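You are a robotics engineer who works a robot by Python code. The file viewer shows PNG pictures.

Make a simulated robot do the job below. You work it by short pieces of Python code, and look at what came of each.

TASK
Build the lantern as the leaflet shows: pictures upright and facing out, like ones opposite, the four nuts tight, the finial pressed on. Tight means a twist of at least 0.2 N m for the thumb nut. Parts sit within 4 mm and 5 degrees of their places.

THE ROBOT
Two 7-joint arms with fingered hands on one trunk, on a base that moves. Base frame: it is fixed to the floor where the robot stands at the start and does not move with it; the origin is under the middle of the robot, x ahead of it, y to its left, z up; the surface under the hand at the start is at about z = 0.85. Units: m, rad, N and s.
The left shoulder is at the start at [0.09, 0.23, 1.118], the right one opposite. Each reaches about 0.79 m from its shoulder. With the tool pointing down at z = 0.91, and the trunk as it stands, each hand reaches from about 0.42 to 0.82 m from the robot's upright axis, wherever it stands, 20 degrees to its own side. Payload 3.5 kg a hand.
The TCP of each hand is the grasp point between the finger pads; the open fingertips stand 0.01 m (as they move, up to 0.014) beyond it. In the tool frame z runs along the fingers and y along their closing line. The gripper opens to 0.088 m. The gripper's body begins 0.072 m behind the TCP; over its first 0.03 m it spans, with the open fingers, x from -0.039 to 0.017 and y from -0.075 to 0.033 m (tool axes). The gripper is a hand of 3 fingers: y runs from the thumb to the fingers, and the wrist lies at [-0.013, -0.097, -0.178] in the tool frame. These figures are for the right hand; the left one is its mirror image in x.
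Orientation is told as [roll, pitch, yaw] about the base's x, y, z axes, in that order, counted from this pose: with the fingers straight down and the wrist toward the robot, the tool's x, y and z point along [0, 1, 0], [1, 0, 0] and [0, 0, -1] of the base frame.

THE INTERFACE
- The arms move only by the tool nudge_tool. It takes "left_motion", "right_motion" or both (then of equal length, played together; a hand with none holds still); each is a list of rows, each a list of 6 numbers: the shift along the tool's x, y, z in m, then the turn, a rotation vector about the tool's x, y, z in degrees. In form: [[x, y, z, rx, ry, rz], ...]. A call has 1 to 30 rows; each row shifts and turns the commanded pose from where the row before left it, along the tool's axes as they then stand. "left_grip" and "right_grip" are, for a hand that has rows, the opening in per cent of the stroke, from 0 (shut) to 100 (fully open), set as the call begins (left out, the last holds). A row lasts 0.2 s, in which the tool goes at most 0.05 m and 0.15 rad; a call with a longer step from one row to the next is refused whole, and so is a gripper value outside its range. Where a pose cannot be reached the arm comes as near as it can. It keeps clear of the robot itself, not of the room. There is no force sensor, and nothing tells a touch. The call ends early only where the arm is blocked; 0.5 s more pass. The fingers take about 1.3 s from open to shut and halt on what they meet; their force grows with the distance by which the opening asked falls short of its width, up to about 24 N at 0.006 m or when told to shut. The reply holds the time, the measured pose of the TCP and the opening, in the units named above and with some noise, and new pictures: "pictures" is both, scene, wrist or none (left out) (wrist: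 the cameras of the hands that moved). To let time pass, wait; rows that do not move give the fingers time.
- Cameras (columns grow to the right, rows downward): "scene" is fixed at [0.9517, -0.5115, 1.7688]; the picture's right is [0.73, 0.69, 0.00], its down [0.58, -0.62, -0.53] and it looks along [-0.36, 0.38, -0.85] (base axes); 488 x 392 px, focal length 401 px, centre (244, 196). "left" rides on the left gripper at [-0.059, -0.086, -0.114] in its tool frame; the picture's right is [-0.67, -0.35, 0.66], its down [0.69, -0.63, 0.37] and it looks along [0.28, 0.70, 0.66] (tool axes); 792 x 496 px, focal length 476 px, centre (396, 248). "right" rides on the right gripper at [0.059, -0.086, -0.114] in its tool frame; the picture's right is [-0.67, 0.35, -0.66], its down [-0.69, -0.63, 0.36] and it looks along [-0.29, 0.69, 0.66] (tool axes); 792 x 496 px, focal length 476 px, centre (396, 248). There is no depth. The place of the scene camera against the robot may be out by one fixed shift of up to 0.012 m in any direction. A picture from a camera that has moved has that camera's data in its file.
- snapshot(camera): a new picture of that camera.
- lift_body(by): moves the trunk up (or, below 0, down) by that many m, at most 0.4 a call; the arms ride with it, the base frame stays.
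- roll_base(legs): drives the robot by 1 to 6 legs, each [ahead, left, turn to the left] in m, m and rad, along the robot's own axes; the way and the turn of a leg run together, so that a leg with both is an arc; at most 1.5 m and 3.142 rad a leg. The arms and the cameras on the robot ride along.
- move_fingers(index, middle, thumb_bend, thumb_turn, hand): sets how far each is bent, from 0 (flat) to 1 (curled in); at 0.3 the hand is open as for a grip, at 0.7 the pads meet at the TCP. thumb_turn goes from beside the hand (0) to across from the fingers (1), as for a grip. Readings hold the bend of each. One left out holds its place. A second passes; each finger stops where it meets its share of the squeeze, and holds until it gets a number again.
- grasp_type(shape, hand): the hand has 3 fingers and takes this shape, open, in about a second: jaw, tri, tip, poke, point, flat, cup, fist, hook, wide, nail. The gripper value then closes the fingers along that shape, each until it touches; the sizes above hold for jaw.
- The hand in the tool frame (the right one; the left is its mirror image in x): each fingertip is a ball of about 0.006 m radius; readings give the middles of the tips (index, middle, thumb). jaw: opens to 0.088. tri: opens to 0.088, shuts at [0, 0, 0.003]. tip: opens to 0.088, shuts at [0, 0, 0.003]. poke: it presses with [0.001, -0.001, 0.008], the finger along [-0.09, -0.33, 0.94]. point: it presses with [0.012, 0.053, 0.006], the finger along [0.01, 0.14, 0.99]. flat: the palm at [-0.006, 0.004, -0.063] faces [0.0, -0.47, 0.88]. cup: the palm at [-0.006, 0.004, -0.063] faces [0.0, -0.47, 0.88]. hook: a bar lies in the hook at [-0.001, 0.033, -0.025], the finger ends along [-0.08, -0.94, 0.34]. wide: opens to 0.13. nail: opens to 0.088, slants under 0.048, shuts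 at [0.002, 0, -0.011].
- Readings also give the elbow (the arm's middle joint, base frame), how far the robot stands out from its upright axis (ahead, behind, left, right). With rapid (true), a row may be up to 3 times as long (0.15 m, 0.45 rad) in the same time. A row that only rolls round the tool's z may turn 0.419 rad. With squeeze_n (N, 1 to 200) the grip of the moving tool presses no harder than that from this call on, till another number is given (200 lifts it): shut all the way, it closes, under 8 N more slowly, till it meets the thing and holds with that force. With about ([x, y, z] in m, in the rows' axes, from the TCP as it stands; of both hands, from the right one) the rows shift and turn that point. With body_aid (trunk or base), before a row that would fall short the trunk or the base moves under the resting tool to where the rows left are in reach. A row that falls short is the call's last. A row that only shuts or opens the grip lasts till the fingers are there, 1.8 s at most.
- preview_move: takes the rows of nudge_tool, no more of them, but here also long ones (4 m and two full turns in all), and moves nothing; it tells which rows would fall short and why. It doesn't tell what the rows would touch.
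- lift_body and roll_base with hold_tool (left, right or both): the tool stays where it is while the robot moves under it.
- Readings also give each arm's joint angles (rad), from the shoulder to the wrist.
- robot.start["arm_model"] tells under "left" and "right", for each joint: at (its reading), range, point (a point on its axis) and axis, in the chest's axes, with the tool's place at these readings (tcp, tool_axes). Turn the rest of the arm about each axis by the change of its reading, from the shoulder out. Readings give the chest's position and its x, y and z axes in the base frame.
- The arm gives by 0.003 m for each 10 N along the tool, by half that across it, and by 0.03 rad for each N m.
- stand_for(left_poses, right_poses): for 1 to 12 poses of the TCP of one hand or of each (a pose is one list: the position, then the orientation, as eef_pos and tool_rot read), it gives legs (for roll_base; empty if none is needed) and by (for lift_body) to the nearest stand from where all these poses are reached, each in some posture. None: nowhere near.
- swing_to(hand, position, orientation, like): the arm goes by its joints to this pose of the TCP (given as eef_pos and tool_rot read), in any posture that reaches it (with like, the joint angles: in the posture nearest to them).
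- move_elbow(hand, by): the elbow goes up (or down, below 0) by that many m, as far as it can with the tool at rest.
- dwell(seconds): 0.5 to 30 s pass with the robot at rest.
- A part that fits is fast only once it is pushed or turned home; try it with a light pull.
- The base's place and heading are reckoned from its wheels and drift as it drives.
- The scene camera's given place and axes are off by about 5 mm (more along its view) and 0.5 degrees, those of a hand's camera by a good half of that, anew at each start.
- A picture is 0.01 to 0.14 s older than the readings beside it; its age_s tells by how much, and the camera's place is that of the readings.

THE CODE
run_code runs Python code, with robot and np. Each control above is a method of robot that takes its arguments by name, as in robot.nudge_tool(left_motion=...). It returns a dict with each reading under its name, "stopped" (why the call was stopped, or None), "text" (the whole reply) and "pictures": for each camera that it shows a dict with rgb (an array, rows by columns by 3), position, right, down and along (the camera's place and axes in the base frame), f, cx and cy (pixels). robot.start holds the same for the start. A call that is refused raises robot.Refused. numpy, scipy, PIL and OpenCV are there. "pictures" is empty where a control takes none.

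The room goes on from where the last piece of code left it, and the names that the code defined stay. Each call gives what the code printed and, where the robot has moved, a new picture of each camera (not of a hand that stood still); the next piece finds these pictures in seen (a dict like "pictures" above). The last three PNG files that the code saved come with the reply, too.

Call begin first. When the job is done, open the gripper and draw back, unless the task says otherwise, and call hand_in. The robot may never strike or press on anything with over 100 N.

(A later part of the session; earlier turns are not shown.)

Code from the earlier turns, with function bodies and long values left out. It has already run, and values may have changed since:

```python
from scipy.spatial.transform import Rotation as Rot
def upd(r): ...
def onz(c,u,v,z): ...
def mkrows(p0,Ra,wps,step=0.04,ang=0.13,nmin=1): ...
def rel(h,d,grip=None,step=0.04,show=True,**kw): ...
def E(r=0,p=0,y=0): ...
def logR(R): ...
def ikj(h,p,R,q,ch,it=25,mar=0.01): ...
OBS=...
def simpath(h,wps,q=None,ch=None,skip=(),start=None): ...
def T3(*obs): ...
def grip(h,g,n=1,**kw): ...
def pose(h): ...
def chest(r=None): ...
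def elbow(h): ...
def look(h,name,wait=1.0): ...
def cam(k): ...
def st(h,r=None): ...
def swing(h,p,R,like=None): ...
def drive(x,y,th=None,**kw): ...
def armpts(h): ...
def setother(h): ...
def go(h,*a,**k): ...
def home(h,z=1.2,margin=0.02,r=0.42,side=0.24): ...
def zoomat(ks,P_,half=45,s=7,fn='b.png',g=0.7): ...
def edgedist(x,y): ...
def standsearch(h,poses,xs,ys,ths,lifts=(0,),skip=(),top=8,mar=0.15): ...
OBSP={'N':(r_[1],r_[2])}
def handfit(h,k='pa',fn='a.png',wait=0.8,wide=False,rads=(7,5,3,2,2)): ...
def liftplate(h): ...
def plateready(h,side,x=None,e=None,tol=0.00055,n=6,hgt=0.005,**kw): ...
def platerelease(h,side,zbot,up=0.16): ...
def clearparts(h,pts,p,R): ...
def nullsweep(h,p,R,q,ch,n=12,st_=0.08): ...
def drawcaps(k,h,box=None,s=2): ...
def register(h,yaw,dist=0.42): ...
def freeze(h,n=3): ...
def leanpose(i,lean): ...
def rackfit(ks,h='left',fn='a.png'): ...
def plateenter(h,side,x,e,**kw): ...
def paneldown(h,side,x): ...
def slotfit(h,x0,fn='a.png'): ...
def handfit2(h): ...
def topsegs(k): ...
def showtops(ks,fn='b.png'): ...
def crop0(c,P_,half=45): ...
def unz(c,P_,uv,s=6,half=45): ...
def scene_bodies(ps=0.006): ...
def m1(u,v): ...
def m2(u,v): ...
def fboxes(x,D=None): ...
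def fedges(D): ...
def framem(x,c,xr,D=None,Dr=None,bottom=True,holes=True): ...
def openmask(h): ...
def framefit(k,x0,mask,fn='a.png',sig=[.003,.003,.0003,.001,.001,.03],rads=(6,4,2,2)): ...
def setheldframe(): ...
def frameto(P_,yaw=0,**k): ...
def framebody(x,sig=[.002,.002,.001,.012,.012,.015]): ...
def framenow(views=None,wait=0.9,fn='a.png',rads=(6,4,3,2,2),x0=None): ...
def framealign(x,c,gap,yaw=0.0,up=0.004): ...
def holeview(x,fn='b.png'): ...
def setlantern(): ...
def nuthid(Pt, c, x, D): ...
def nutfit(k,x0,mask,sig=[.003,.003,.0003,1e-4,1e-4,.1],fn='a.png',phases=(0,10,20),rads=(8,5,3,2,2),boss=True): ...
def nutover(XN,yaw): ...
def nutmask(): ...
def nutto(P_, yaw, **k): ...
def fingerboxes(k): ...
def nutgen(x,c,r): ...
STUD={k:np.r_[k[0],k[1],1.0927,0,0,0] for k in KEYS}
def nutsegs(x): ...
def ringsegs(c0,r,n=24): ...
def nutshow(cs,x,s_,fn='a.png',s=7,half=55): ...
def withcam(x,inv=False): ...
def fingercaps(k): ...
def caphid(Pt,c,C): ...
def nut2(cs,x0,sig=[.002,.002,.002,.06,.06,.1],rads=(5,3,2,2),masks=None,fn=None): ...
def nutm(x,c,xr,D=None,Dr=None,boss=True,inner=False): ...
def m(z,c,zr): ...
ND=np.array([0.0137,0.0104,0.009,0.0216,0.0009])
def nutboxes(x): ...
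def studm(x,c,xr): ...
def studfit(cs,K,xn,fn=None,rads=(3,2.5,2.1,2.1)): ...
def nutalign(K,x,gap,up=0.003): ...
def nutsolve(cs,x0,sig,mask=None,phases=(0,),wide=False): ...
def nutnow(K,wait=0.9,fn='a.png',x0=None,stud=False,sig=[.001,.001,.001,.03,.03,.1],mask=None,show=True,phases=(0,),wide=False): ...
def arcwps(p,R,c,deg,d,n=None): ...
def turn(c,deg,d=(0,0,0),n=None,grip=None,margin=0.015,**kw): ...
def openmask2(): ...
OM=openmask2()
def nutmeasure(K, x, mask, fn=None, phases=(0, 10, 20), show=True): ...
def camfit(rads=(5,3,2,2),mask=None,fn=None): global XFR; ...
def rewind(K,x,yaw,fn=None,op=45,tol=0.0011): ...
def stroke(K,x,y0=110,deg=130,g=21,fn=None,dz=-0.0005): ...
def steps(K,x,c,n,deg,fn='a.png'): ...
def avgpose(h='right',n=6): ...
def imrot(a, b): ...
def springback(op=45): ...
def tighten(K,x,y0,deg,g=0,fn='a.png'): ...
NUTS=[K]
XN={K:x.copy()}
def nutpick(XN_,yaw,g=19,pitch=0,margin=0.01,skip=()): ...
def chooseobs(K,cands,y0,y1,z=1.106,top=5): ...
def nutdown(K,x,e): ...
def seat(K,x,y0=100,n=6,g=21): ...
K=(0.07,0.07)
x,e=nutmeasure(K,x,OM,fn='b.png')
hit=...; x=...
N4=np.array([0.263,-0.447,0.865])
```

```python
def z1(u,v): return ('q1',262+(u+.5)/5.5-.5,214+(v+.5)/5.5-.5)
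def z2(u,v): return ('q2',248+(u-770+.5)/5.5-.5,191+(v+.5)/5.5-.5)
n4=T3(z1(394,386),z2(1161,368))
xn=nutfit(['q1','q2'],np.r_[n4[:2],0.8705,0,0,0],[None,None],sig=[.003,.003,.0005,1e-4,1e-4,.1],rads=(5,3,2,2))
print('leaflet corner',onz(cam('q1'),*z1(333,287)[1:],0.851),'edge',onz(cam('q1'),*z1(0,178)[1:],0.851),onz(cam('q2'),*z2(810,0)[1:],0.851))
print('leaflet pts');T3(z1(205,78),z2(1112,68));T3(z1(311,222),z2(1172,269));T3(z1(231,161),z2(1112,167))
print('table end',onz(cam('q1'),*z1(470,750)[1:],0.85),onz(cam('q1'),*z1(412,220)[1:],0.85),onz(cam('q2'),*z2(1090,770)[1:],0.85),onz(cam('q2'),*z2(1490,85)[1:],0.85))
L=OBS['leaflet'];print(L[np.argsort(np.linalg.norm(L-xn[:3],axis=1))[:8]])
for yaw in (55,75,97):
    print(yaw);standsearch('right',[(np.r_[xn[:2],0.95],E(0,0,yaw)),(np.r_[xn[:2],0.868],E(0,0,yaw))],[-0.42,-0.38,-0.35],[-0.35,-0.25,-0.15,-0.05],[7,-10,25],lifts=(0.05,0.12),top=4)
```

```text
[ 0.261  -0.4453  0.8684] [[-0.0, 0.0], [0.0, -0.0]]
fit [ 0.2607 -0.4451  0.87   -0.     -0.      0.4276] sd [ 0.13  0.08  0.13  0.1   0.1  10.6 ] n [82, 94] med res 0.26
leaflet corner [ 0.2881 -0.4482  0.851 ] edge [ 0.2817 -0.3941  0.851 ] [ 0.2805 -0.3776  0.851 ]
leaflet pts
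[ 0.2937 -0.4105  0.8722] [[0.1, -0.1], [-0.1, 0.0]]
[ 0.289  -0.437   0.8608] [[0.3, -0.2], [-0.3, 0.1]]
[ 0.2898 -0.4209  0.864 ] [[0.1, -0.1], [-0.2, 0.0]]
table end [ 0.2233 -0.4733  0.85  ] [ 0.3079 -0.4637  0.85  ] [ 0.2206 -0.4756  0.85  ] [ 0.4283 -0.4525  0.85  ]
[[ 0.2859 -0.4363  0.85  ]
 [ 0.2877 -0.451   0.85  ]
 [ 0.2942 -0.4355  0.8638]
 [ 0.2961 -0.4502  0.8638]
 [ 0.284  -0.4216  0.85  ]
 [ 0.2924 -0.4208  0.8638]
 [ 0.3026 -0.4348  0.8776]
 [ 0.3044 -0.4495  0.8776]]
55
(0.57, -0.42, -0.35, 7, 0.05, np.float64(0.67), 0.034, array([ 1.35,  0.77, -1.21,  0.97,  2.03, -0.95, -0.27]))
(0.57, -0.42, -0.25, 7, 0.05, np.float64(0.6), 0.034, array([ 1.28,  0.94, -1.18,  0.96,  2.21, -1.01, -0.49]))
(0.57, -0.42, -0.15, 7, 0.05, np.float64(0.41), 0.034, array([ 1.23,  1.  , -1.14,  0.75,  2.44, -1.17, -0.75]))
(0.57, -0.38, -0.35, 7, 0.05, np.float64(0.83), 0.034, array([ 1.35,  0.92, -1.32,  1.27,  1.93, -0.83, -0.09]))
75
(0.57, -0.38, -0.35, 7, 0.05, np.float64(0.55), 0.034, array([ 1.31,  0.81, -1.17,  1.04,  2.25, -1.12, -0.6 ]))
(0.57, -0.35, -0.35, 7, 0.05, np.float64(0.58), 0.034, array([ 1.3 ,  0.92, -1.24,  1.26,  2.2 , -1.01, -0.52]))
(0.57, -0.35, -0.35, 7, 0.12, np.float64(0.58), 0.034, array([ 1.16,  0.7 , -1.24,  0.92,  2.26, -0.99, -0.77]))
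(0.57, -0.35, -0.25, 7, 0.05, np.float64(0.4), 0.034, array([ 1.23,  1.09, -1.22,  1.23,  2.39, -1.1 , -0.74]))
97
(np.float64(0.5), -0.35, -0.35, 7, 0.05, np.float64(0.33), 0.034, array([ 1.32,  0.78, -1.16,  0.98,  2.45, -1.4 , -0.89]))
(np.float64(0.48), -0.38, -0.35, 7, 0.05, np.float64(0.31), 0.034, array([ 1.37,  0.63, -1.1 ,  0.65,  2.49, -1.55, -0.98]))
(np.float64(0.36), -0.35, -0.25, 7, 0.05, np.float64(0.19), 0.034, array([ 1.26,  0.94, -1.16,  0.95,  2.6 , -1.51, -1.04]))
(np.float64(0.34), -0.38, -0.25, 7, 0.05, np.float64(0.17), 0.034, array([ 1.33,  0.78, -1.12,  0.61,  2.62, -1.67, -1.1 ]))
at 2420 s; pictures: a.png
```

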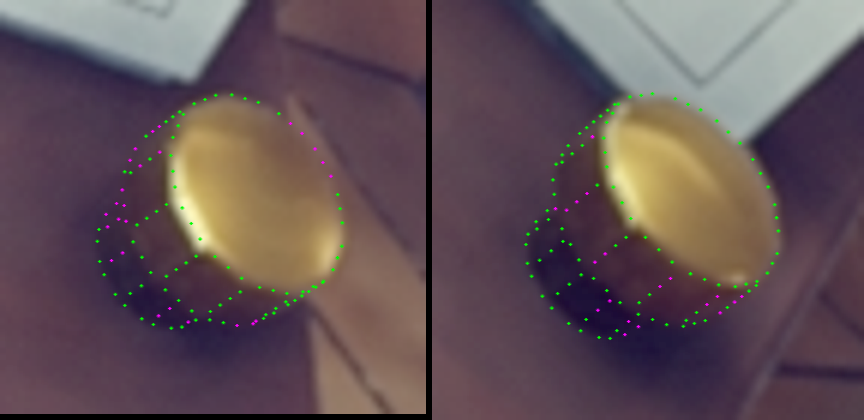

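```python
XN4=xn.copy()
go('right',[0.02,-0.40,1.18],E(0,0,30),show=False)
pl,Rl=pose('left');go('left',[-0.14,0.24,1.2],E(-15,-12,0),show=False);home('left',z=1.3,r=0.36,side=0.27)
print(elbow('left'),elbow('right'),edgedist(-0.37,-0.35))
pl,Rl,pts=armpts('left');print(np.round(pts,3))
```

```text
left t 2425.5 p [-0.1826  0.2888  1.3017] rpy [-0.2 -0.3  6.9] w 0.0203 q [ 1.36  1.72 -0.7   2.33  2.16 -1.75  1.58] stop None
[-0.4622  0.4995  1.4036] [-0.3376 -0.5029  1.442 ] 0.29440546598779777
[[-0.513  0.152  1.294]
 [-0.5    0.217  1.309]
 [-0.497  0.304  1.333]
 [-0.466  0.503  1.403]
 [-0.397  0.447  1.439]
 [-0.287  0.292  1.48 ]
 [-0.253  0.296  1.437]]
at 2425 s; pictures: scene, right, left
```

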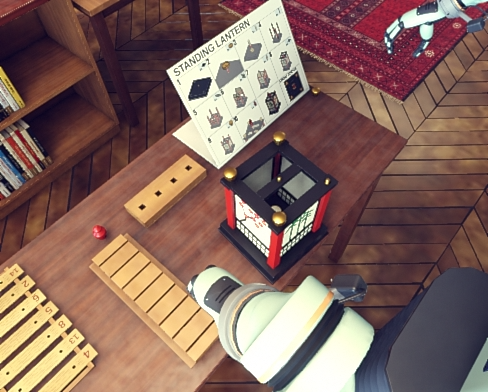

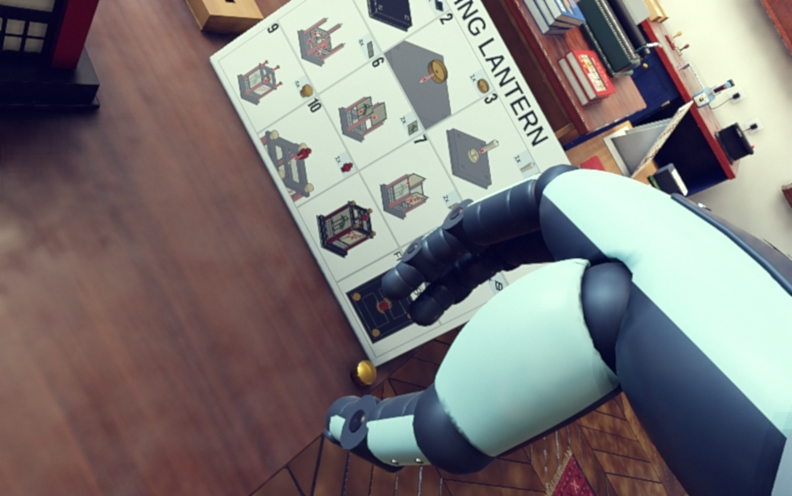

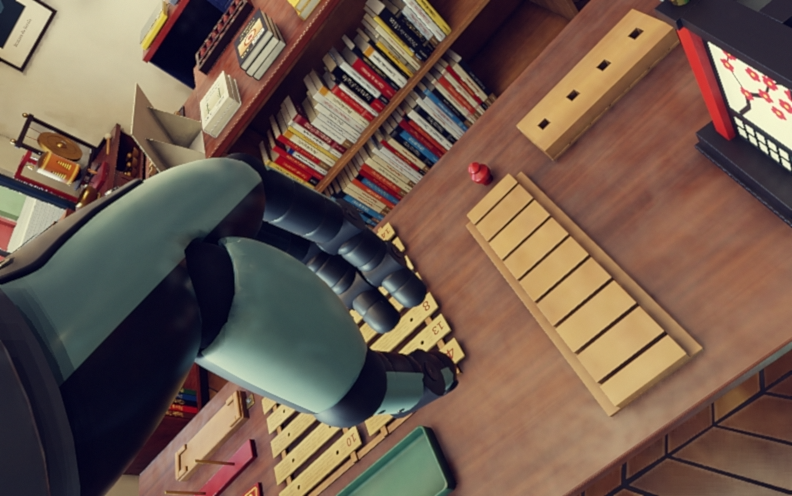

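```python
drive(-0.47,-0.35)
drive(-0.375,-0.35)
r=upd(robot.lift_body(by=-0.12,hold_tool='both'));print(r['stopped'],chest()[0],elbow('right'),elbow('left'));st('left');st('right')
print(np.round(armpts('left')[2],3))
```

```text
base [-0.4641 -0.3599] 7.4 [0.53, 0.247, 0.58, 0.571] None epoch 14
base [-0.3746 -0.3492] 7.6 [0.535, 0.259, 0.583, 0.568] None epoch 15
None [-0.3688 -0.3465  1.1734] [-0.2066 -0.8359  1.315 ] [-0.28    0.1621  1.3112]
left t 2432.4 p [-0.0556 -0.0329  1.3029] rpy [ 0.  -0.3  7.3] w 0.0203 q [ 1.86  1.64 -0.71  2.06  2.64 -2.27  1.78] stop None
right t 2432.4 p [ 0.1518 -0.7176  1.1799] rpy [ 0.1 -0.1 30.4] w 0.0386 q [ 2.75  1.8  -2.47  1.62 -1.39  1.25  2.53] stop None
[[-0.355 -0.169  1.17 ]
 [-0.341 -0.107  1.192]
 [-0.329 -0.022  1.221]
 [-0.283  0.165  1.312]
 [-0.236  0.115  1.379]
 [-0.158 -0.031  1.481]
 [-0.125 -0.026  1.438]]
at 2432 s; pictures: scene, right, left
```

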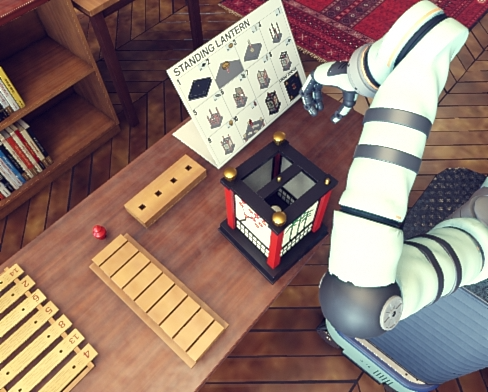

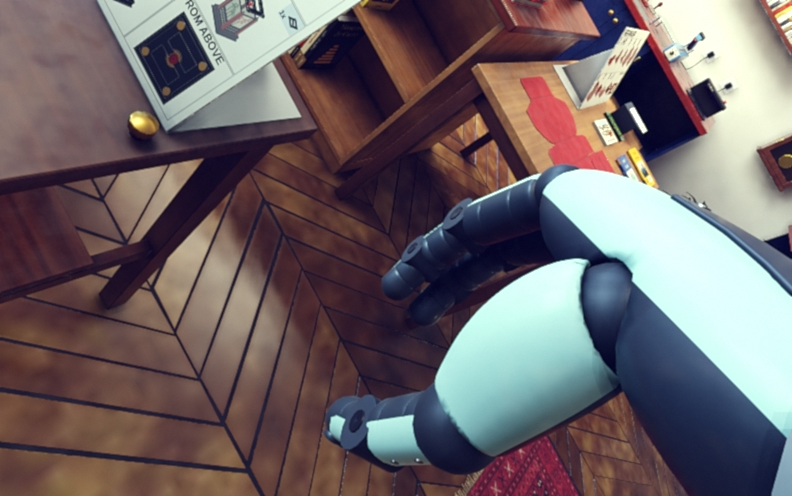

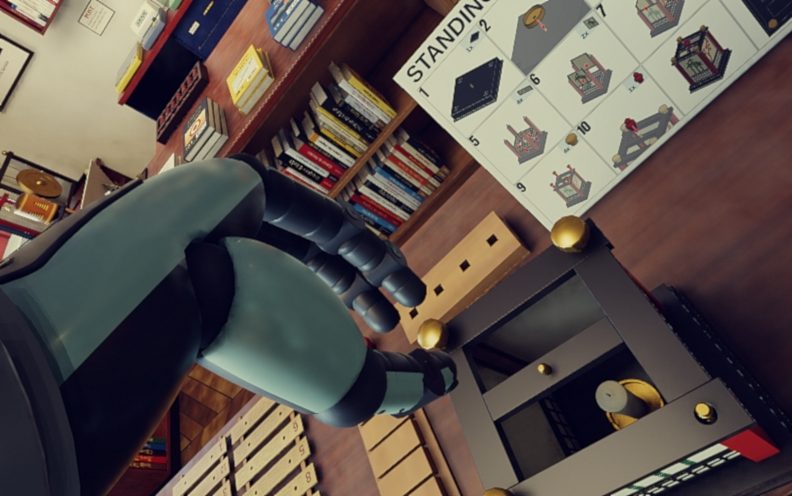

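```python
look('right','q1',0.5);print(onz(cam('q1'),143,123,0.8705))
setother('right');R85=E(0,0,85)
print(simpath('right',[(np.array([0.22,-0.5,1.0]),R85),(np.r_[XN4[:2],0.868],R85)]))
q,e,pts=ikj('right',np.array([0.2,-0.52,1.08]),E(0,0,60),np.array([1.3,0.85,-1.2,1.2,2.2,-1.1,-0.5]),chest(),60,0.1);print(q,e,pts[3])
print(simpath('right',[(np.array([0.22,-0.5,1.0]),R85),(np.r_[XN4[:2],0.868],R85)],q=q,start=(np.array([0.2,-0.52,1.08]),E(0,0,60))))
```

```text
[ 0.26   -0.4453  0.8705]
((0.034, 'palm', 'leaflet'), np.float64(0.0), array([ 1.5551,  0.6909, -1.9559,  0.7893, -0.5635,  1.0474,  1.3588]))
[ 1.5001  1.3369 -1.1943  1.598   2.2848 -1.1964 -0.0419] 2.917099070644169e-06 [-0.0684 -0.78    1.2362]
((0.034, 'palm', 'leaflet'), np.float64(0.0), array([ 1.2696,  0.6865, -1.1508,  0.79  ,  2.3824, -1.2804, -0.874 ]))
at 2433 s; pictures: scene
```

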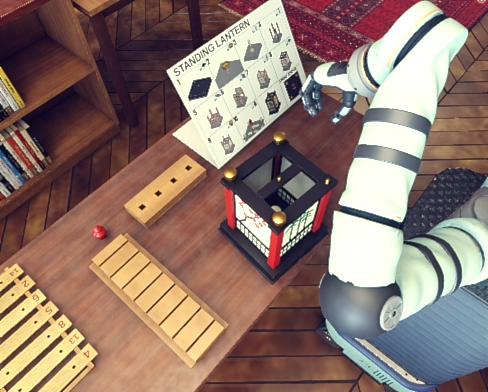

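```python
p=np.array([0.12,-0.73,1.18]);R=E(0,0,40)
q,e,pts=ikj('right',p,R,np.array([1.5,1.34,-1.19,1.6,2.28,-1.2,0.0]),chest(),80,0.1);print(q,e)
swing('right',p,R,like=q)
go('right',[0.2,-0.52,1.04],E(0,0,75),grip=42)
go('right',[0.24,-0.47,0.96],E(0,0,85));look('right','n1')
xn=nutfit('n1',XN4,OM,sig=[.006,.006,.0003,1e-4,1e-4,.1],rads=(12,8,5,3,2,2));print((xn-XN4)[:3])
```

```text
[ 1.4924  1.9155 -1.1235  1.6448  2.5855 -1.4343 -0.0323] 1.0617493408690279e-05
right t 2436.8 p [ 0.1193 -0.7299  1.1791] rpy [-0.1 -0.1 39.9] w 0.0386 q [ 2.33  1.93 -1.96  1.66  2.54 -1.43 -0.03] stop None
right t 2440.3 p [ 0.2013 -0.5189  1.0427] rpy [ 0.3  0.  74.9] w 0.0378 q [ 1.73  1.3  -1.65  1.5   2.65 -1.07 -0.6 ] stop None
   err mm [1.3 1.1 2.7] deg [ 0.1  0.3 -0.1] clear (0.189, 'palm', 'leaflet')
right t 2441.5 p [ 0.2389 -0.4693  0.9585] rpy [-0.2 -0.2 85.4] w 0.0378 q [ 1.45  0.98 -1.37  1.16  2.56 -1.22 -0.75] stop None
   err mm [-1.1  0.7 -1.5] deg [ 0.2 -0.2  0.4] clear (0.102, 'palm', 'leaflet')
fit [ 0.2635 -0.442   0.8696 -0.      0.      0.3904] sd [ 0.13  0.15  0.27  0.1   0.1  15.35] n [70] med res 0.26
[ 0.0028  0.0031 -0.0004]
at 2443 s; pictures: scene, right, a.png
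```

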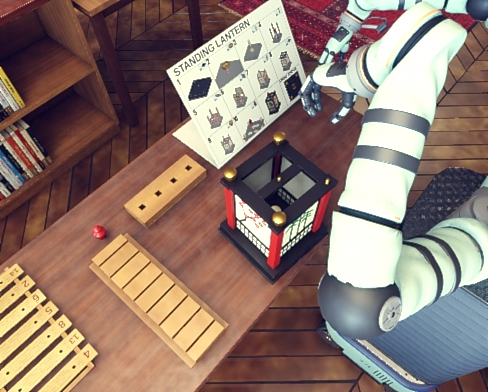

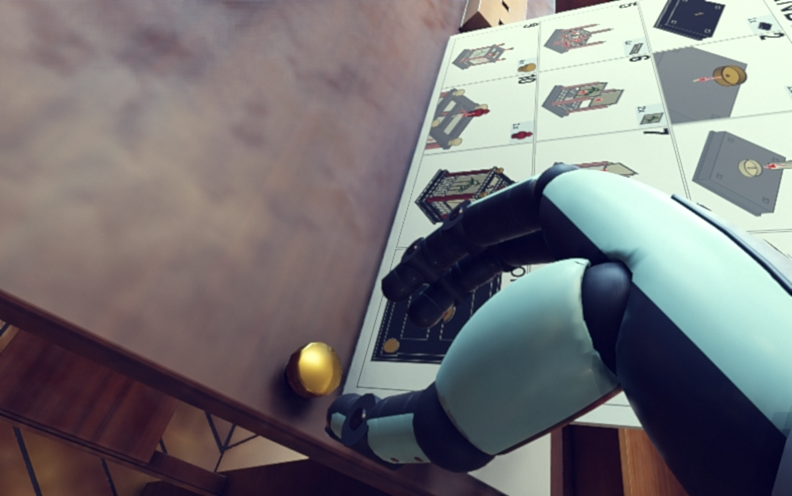

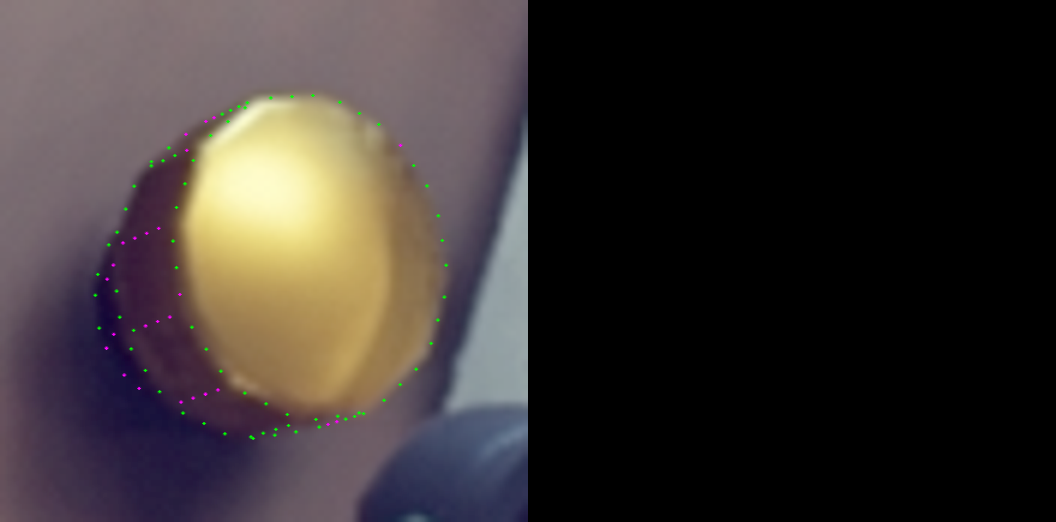

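```python
x=nutpick(xn,88)
```

```text
fit [ 0.2626 -0.4424  0.8695 -0.      0.      0.3607] sd [ 0.11  0.14  0.25  0.1   0.1  14.34] n [57] med res 0.29
  offset [-1.   1.1 30.2]
fit [ 0.2632 -0.443   0.8695 -0.      0.      0.3872] sd [0.12 0.14 0.21 0.1  0.1  7.04] n [65] med res 0.21
  off [-0.5 -0.  -1.4]
fit [ 0.2627 -0.4422  0.8698 -0.      0.      0.3906] sd [0.11 0.13 0.2  0.1  0.1  6.69] n [74] med res 0.17
  off [0.4 0.  0.3]
right t 2451.7 p [ 0.2611 -0.4425  0.8669] rpy [-0.1  0.1 87.7] w 0.0218 q [ 1.31  0.7  -1.26  0.79  2.49 -1.27 -0.94] stop None
fit [ 0.2636 -0.4402  0.8998 -0.069   0.0413  0.3826] sd [ 0.15  0.23  0.29  6.31  5.01 10.95] n [53] med res 0.26
[-0.0009  0.003  -0.0025] [-3.9535  2.3674 21.9189] [[0.0042, 0.0167, 0.0031], [-0.0089, 0.0163, 0.0025], [0.0002, -0.0162, 0.0016]] 0.0206
at 2454 s; pictures: scene, right, a.png
```

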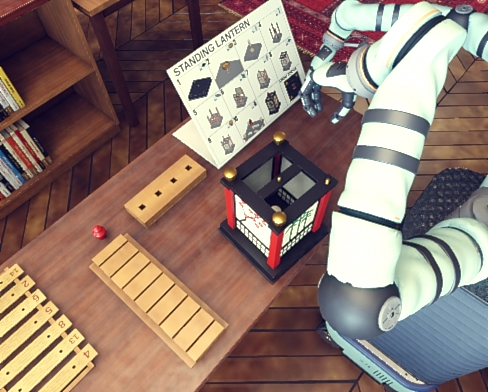

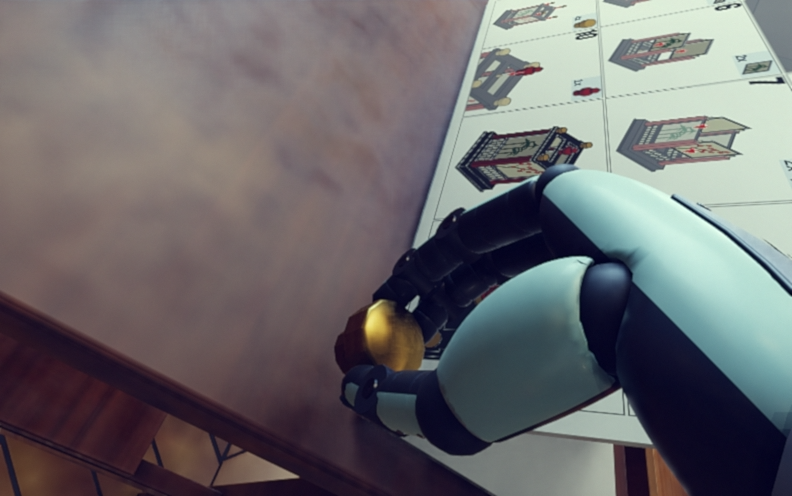

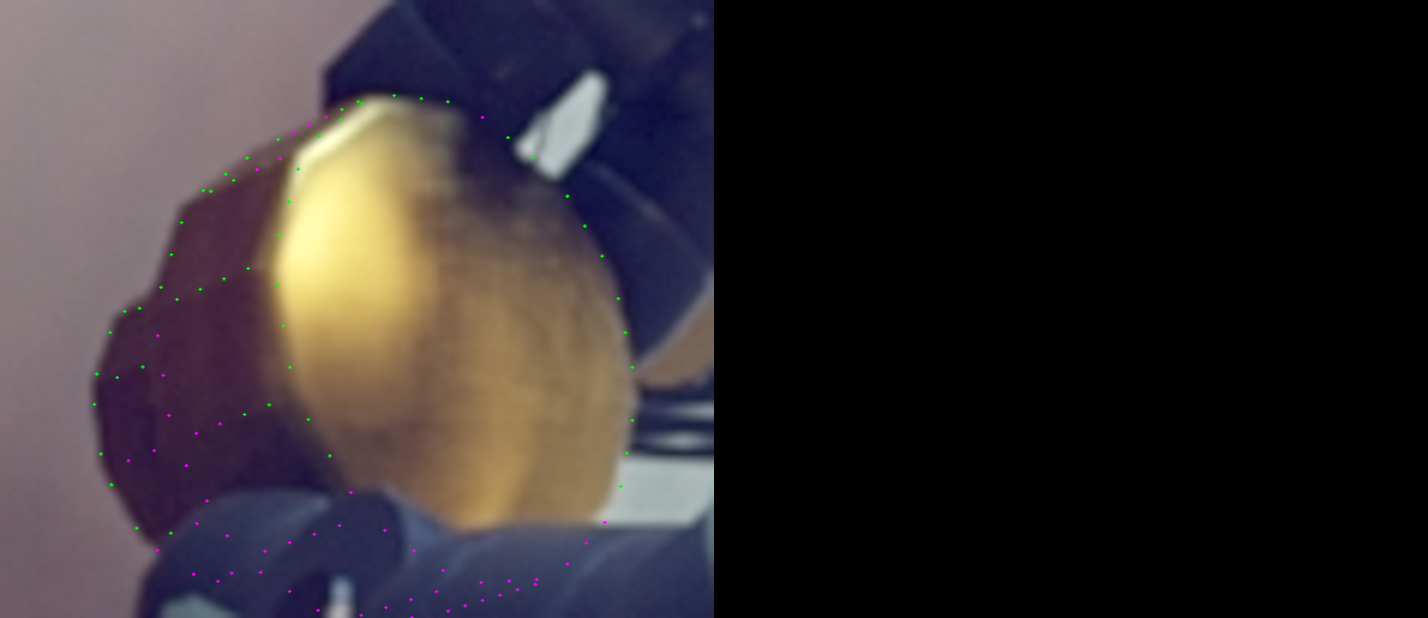

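```python
p,R=pose('right');go('right',[0.22,-0.47,0.98],R,step=0.02,show=False)
go('right',[0.12,-0.55,1.19],E(0,0,50),step=0.03)
r=upd(robot.lift_body(by=0.12,hold_tool='both'));print(r['stopped'],chest()[0],elbow('right'),elbow('left'))
drive(-0.47,-0.34)
drive(-0.51,-0.02,7)
st('right');st('left')
register('left',-35)
```

```text
right t 2458.6 p [ 0.1203 -0.5468  1.1909] rpy [ 0.4  0.2 50.1] w 0.0201 q [ 1.77  1.62 -1.23  1.87  2.4  -1.36  0.34] stop None
   err mm [0.3 3.2 0.9] deg [0.1 0.4 0.1] clear (0.244, 'held', 'leaflet')
None [-0.3965 -0.3499  1.2943] [-0.1479 -0.8192  1.3931] [-0.3352  0.1772  1.4028]
base [-0.4722 -0.3408] 7.5 [0.508, 0.246, 0.584, 0.57] None epoch 16
base [-0.514  -0.0145] 7.6 [0.514, 0.248, 0.579, 0.576] None epoch 17
right t 2465.2 p [-0.0155 -0.2189  1.1908] rpy [ 0.5  0.1 50. ] w 0.0216 q [ 1.54  1.54 -1.43  1.92  2.13 -0.97  0.18] stop None
left t 2465.2 p [-0.1919  0.2952  1.303 ] rpy [ 0.1 -0.2  7.3] w 0.0203 q [ 1.35  1.72 -0.69  2.33  2.16 -1.75  1.58] stop None
fit [-0.0025  0.0049 -0.0006  0.0147] sd [0.07 0.07 0.26 0.55] n [130] med res 0.2
[-0.5117 -0.0119  0.118 ]
at 2469 s; pictures: scene, right, left, b.png
```

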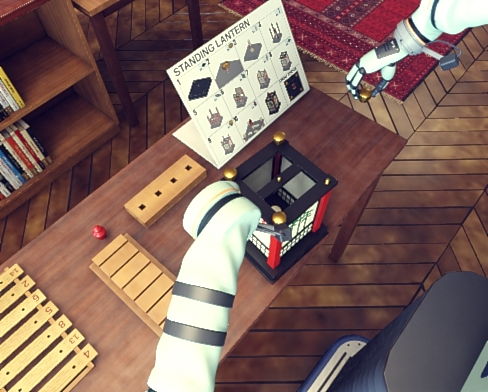

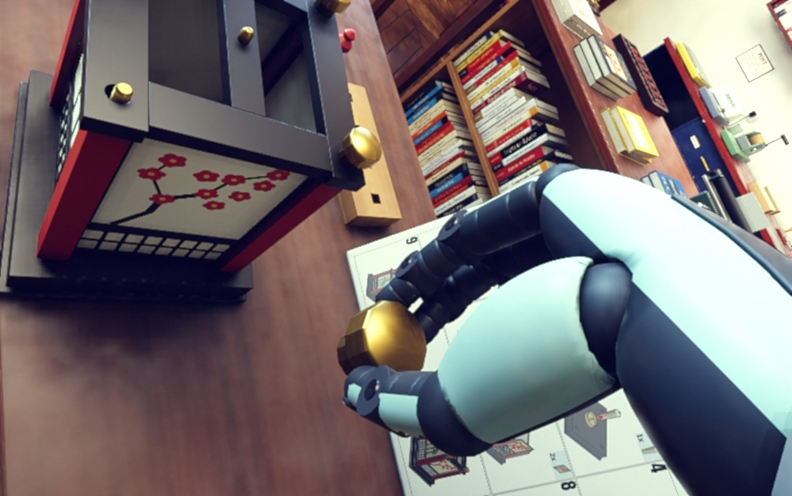

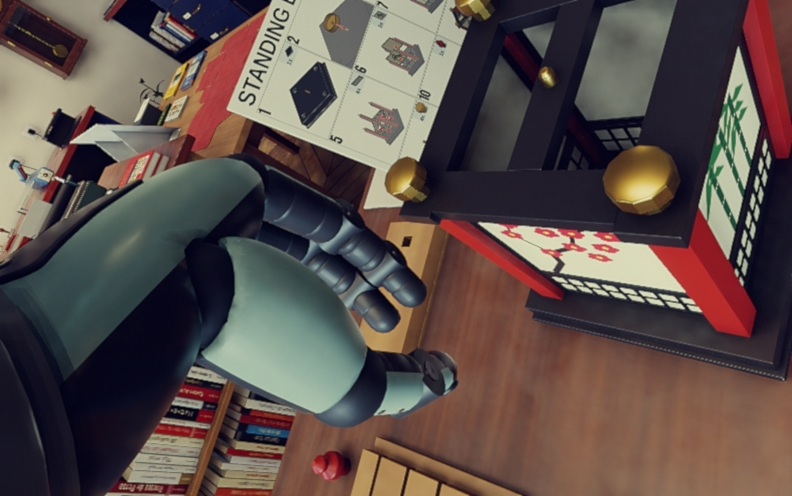

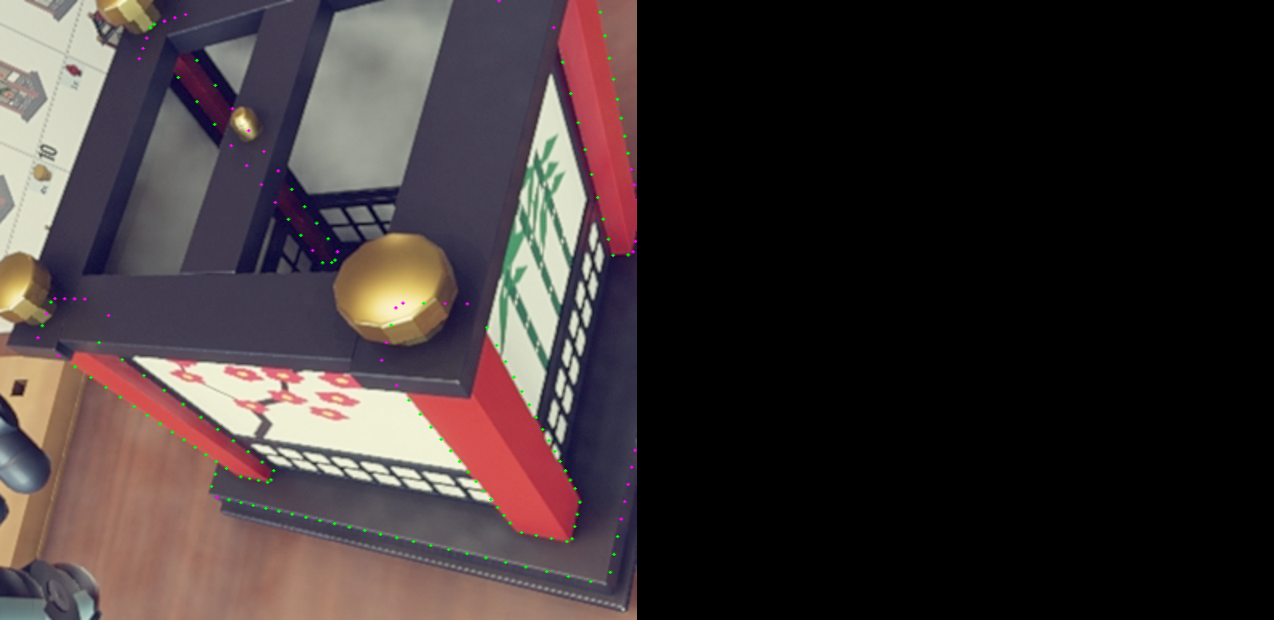

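```python
import inspect
K=(-0.07,-0.07);STUD[K]=np.r_[-0.0705,-0.0703,1.0933,0,0,0]
st('right');st('left')
oo=chooseobs(K,[(az,el,d,(600,150)) for az in (60,90,120,150) for el in (15,30) for d in (0.2,0.25)],-20,120,top=10)
```

```text
right t 2469.3 p [-0.0166 -0.2213  1.1905] rpy [ 0.4  0.2 49.2] w 0.0217 q [ 1.54  1.54 -1.42  1.92  2.12 -0.97  0.18] stop None
left t 2469.3 p [-0.0407  0.1611  1.1715] rpy [ -0.1  -0.1 -35.8] w 0.0203 q [ 1.15  0.98 -0.8   1.89  1.73 -1.47  0.78] stop None
1.03 [-0.189 -0.011  1.057] [-74.  17.  25.] ((150, 15, 0.25), np.float64(0.102), np.float64(0.061))
0.67 [-0.178  0.007  1.057] [-66.   5.  23.] ((150, 15, 0.25), np.float64(0.103), np.float64(0.046))
0.32 [0.002 0.018 1.181] [  24.  -21. -104.] ((90, 30, 0.25), np.float64(0.03), np.float64(0.058))
0.18 [-0.168  0.022  1.063] [-57.  -6.  19.] ((150, 15, 0.25), np.float64(0.102), np.float64(0.028))
-0.03 [-0.147 -0.035  1.044] [-74.  17.  25.] ((150, 15, 0.2), np.float64(0.066), np.float64(0.025))
-0.04 [-0.021  0.027  1.187] [  58.  -22. -128.] ((90, 15, 0.25), np.float64(0.024), np.float64(0.066))
-0.07 [-0.007  0.031  1.173] [  45.  -30. -118.] ((90, 15, 0.25), np.float64(0.034), np.float64(0.047))
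-0.11 [-0.007  0.009  1.197] [  37.  -16. -115.] ((90, 30, 0.25), np.float64(0.016), np.float64(0.075))
-0.19 [-0.053  0.035  1.19 ] [ 32. -19. -80.] ((120, 30, 0.25), np.float64(0.01), np.float64(0.053))
-0.23 [0.002 0.036 1.156] [  29.  -35. -106.] ((90, 15, 0.25), np.float64(0.048), np.float64(0.026))
at 2469 s; pictures: none, as the robot has not moved
```

```python
_,pl,Rl=oo[0][:3];OBSP[K]=(pl,Rl)
p,R=pose('left')
mid=np.array([-0.19,0.12,1.17]);Rm=Rot.from_rotvec(0.5*logR(Rl@R.T)).as_matrix()@R
setother('left');print(simpath('left',[(mid,Rm),(pl,Rl)]))
```

```text
((0.095, 'palm', 'lantern'), np.float64(0.0134), array([-0.5402, -0.3914, -0.5199,  2.3226,  0.5677, -1.1961,  1.1622]))
at 2469 s; pictures: none, as the robot has not moved
```

```python
r=robot.preview_move(left_motion=mkrows(p,R,[(mid,Rm),(pl,Rl)],4,3.2));print(r['text'][:500])
print(elbow('left'))
```

```text
left hand would fall short: row 1, 2 (row 1: joint 4 at its end (1 is at the shoulder); short by 0.008 m and 0.035 rad; another posture of the arm reaches the last pose; with body_aid the robot looks for a place from which the rows are in reach)
left fingertips at the last pose, as now bent (base frame): [[0.817, -0.163, 1.057], [0.821, -0.165, 1.044], [0.846, -0.153, 1.062]]
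[-0.2915  0.4412  1.2699]
at 2469 s; pictures: scene
```

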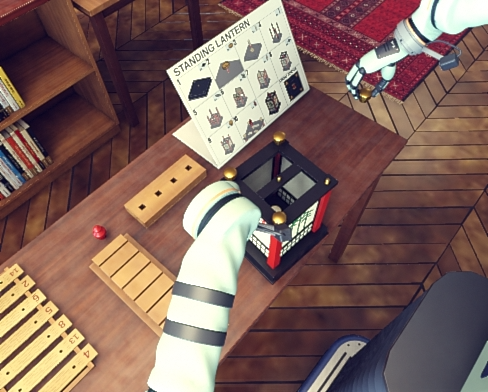

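```python
oo=chooseobs(K,[(az,el,d,px) for az in (112,125,138) for el in (12,24) for d in (0.22,0.27,0.32) for px in [(600,150),(660,300)]],-20,120,top=14)
for o in oo[:14]:
    r=robot.preview_move(left_motion=mkrows(p,R,[(o[1],o[2])],4,3.2));print(r['text'][:60])
```

```text
1.51 [-0.106  0.115  1.171] [  1. -28. -47.] ((125, 24, 0.32), np.float64(0.061), np.float64(0.065))
1.47 [-0.063  0.116  1.178] [  7. -28. -66.] ((112, 24, 0.32), np.float64(0.078), np.float64(0.064))
1.42 [-0.062  0.107  1.196] [ 22. -27. -79.] ((112, 24, 0.32), np.float64(0.063), np.float64(0.076))
1.41 [-0.108  0.107  1.176] [-33. -35. -20.] ((125, 24, 0.32), np.float64(0.061), np.float64(0.068))
1.39 [-0.068  0.099  1.2  ] [-10. -43. -57.] ((112, 24, 0.32), np.float64(0.062), np.float64(0.063))
1.36 [-0.067  0.108  1.183] [-27. -38. -40.] ((112, 24, 0.32), np.float64(0.078), np.float64(0.058))
1.28 [-0.067  0.123  1.16 ] [ -9. -26. -52.] ((112, 24, 0.32), np.float64(0.091), np.float64(0.052))
1.27 [-0.114  0.12   1.153] [-14. -25. -35.] ((125, 24, 0.32), np.float64(0.075), np.float64(0.052))
1.24 [-0.111  0.121  1.152] [ 17. -40. -61.] ((125, 12, 0.32), np.float64(0.066), np.float64(0.057))
1.17 [-0.071  0.119  1.17 ] [ 34. -37. -88.] ((112, 12, 0.32), np.float64(0.069), np.float64(0.058))
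1.13 [-0.19   0.089  1.064] [-77.  15.  -1.] ((125, 12, 0.32), np.float64(0.146), np.float64(0.054))
1.04 [-0.103  0.108  1.189] [ 16. -28. -61.] ((125, 24, 0.32), np.float64(0.045), np.float64(0.078))
0.95 [-0.106  0.099  1.193] [-18. -42. -36.] ((125, 24, 0.32), np.float64(0.044), np.float64(0.075))
0.95 [-0.067  0.097  1.213] [ 37. -23. -91.] ((112, 24, 0.32), np.float64(0.046), np.float64(0.089))
every row is in reach
left fingertips at the last pose, as n
every row is in reach
left fingertips at the last pose, as n
every row is in reach
left fingertips at the last pose, as n
every row is in reach
left fingertips at the last pose, as n
every row is in reach
left fingertips at the last pose, as n
every row is in reach
left fingertips at the last pose, as n
every row is in reach
left fingertips at the last pose, as n
every row is in reach
left fingertips at the last pose, as n
every row is in reach
left fingertips at the last pose, as n
every row is in reach
left fingertips at the last pose, as n
every row is in reach
left fingertips at the last pose, as n
every row is in reach
left fingertips at the last pose, as n
every row is in reach
left fingertips at the last pose, as n
every row is in reach
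left fingertips at the last pose, as n
at 2469 s; pictures: scene
```

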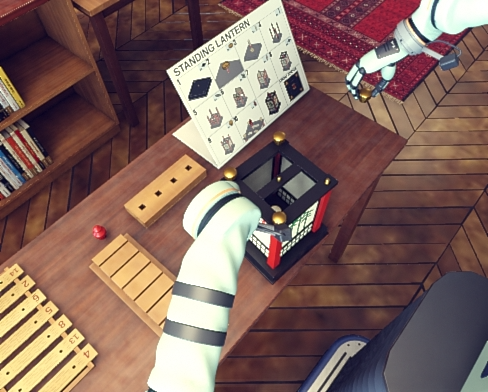

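```python
_,pl,Rl=oo[7][:3];OBSP[K]=(pl,Rl)
go('left',pl,Rl,margin=0.02)
nutto([K[0],K[1]-0.03,1.17],90,step=0.03,margin=0.01)
nutto([K[0],K[1],1.0935+ND[3]+0.02],90,step=0.02,margin=0.005)
x,e=nutnow(K,stud=True,wide=True)
```

```text
left t 2470.6 p [-0.1142  0.1205  1.1535] rpy [-13.8 -24.8 -34.7] w 0.0203 q [ 0.63  1.02 -0.53  2.29  1.32 -0.97  0.77] stop None
   err mm [0.2 0.9 0.6] deg [ 0.1 -0.3  0.1] clear (0.122, 'palm', 'lantern')
right t 2472.8 p [-0.0686 -0.1036  1.1677] rpy [-2.3 -4.2 90.2] w 0.0217 q [ 1.45  1.29 -1.3   1.93  2.39 -1.01 -0.41] stop None
   err mm [ 2.2 -0.7  0.5] deg [0.3 0.  0.2] clear (0.06, 'held', 'lantern')
right t 2473.9 p [-0.0726 -0.0723  1.1314] rpy [-2.4 -3.7 90.2] w 0.0217 q [ 1.43  1.18 -1.35  1.94  2.23 -0.91 -0.34] stop None
   err mm [-1.8  0.5 -0.9] deg [-0.2 -0.1  0.1] clear (0.018, 'held', 'lantern')
bottom-stud [-1.5 -1.3 20.1] over frame 27.2 tilt/yaw [-0.6 -1.1 27.7] n [58, 53] [20, 22] 0.36 ih [-0.7  1.8 -4.1] stud [-0.0704 -0.07    1.0941] fr [  -1.     0.4 1087.1] -0.0
at 2475 s; pictures: scene, right, left, a.png
```

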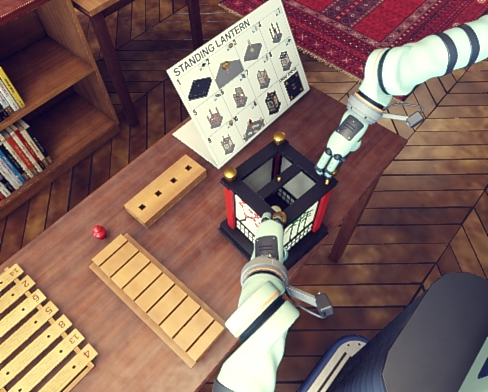

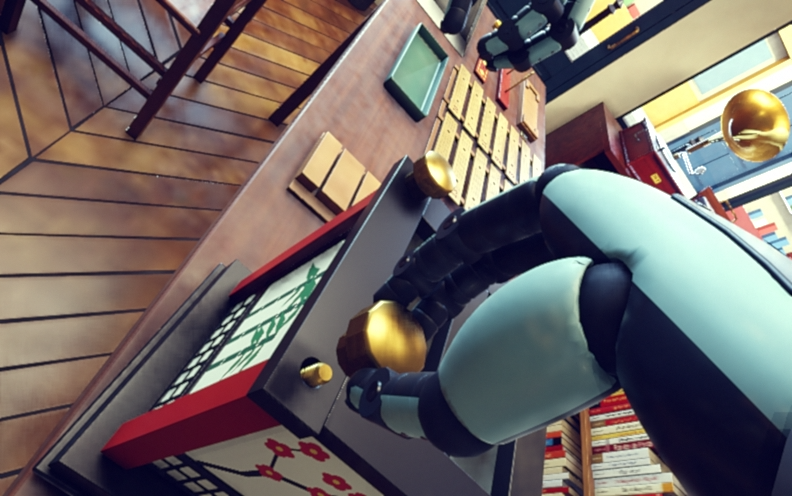

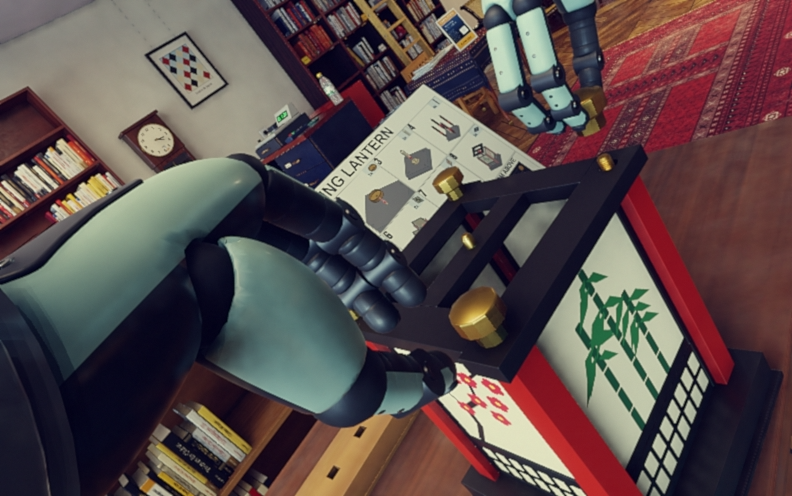

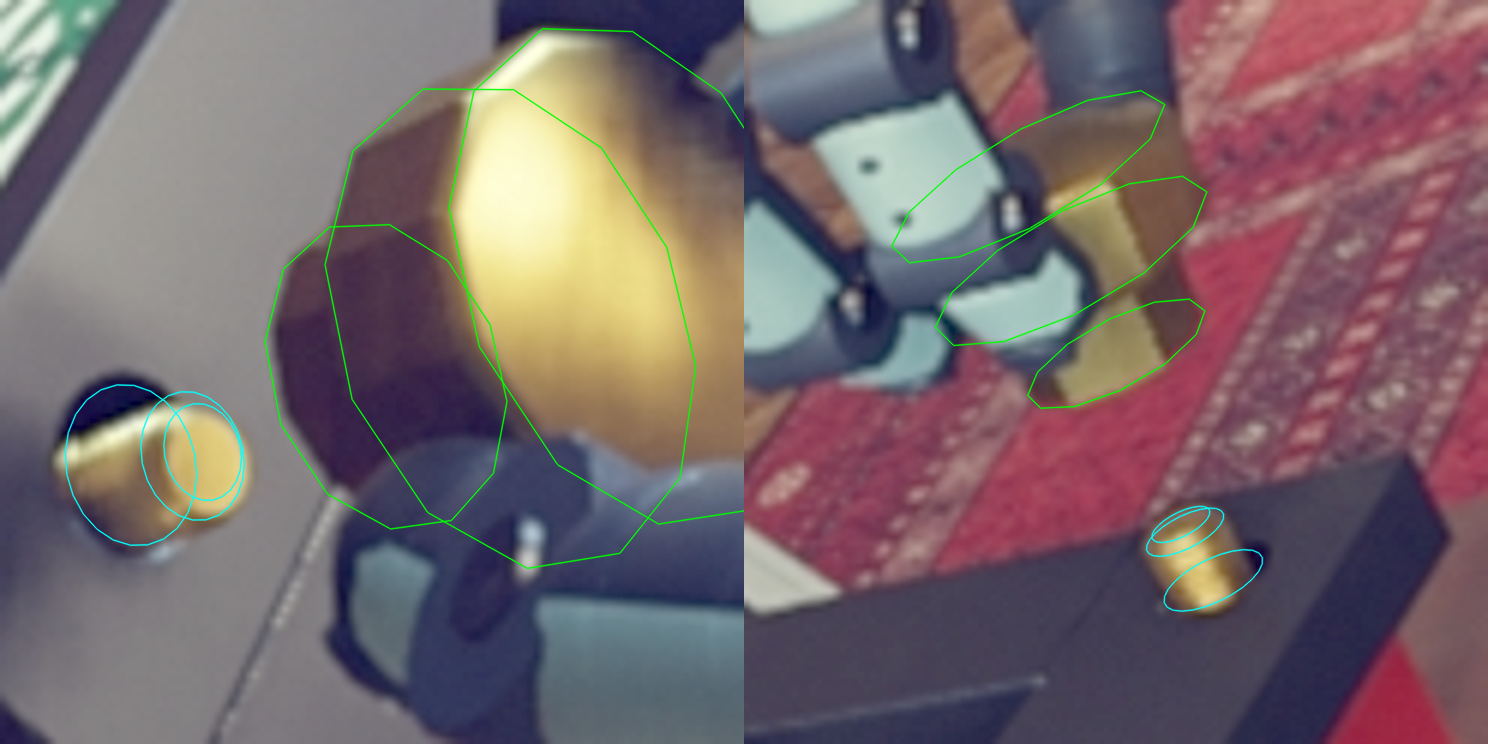

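```python
STUD[K][:3]=[-0.0706,-0.0702,1.0936]
nutalign(K,x,0.012);x,e=nutnow(K,wide=True,fn=None)
nutalign(K,x,0.0035);x,e=nutnow(K,wide=True)
```

```text
bottom-stud [-0.2  0.1 11.2] over frame 17.7 tilt/yaw [-1.2  0.4 25.1] n [53, 58] None 0.41 ih [-0.1  1.8 -3.9] stud [-0.0706 -0.0702  1.0936] fr [  -1.2    0.3 1087.1] -0.1
bottom-stud [0.3 0.1 3.8] over frame 10.3 tilt/yaw [ 0.1  1.1 23.9] n [57, 53] None 0.42 ih [-0.4  1.7 -3.9] stud [-0.0706 -0.0702  1.0936] fr [  -1.2    0.4 1087.1] -0.2
at 2479 s; pictures: scene, right, a.png
```

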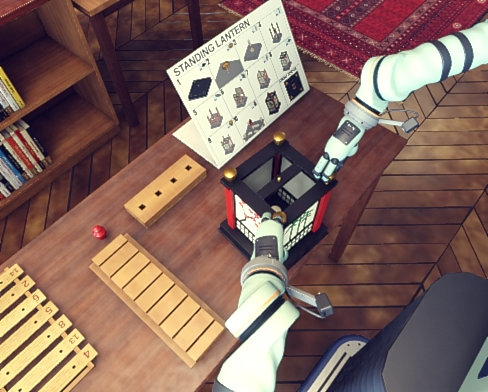

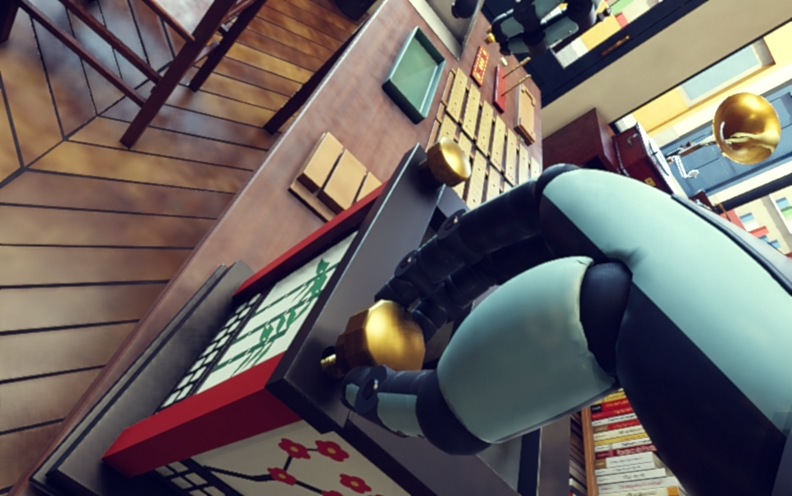

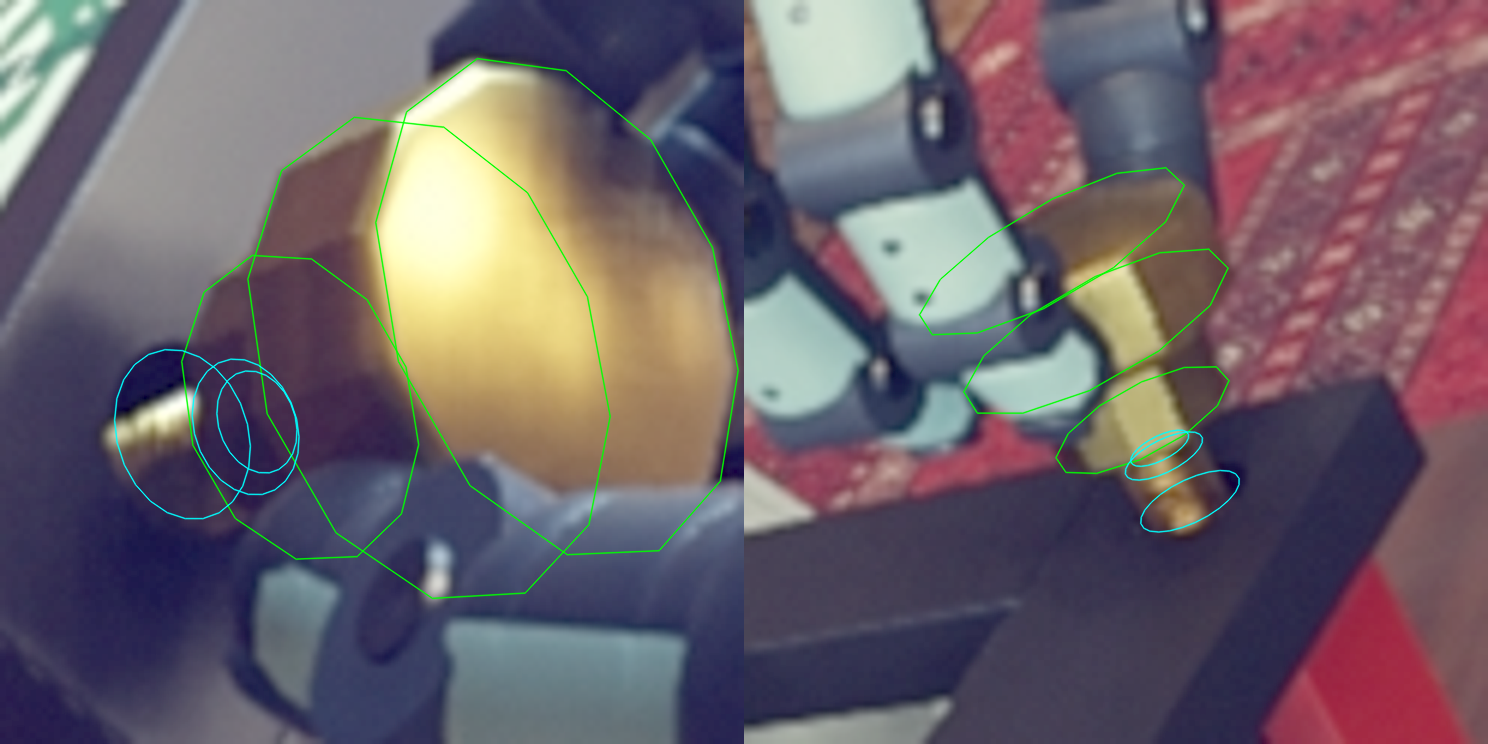

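```python
x,e=nutdown(K,x,e)
```

```text
bottom-stud [ 0.3 -0.1  0.9] over frame 7.4 tilt/yaw [-0.1  1.2 24. ] n [58, 50] None 0.45 ih [-0.3  1.7 -3.9] stud [-0.0706 -0.0702  1.0936] fr [  -1.2    0.3 1087.1] -0.2
right t 2482.5 p [-0.0707 -0.0718  1.11  ] rpy [-1.8 -5.1 90.2] w 0.0213 q [ 1.36  1.17 -1.34  1.92  2.21 -0.87 -0.39] stop None
   moved mm [-1.4 -0.2 -2.2]
bottom-stud [-0.1 -0.7 -1.8] over frame 4.7 tilt/yaw [-4.6  1.9 27.5] n [54, 49] None 0.39 ih [-0.1  3.  -3.9] stud [-0.0706 -0.0702  1.0936] fr [  -1.3    0.2 1087.1] -0.2
in-hand z change 0.01738142763803123
at 2483 s; pictures: scene, right, b.png, a.png
```

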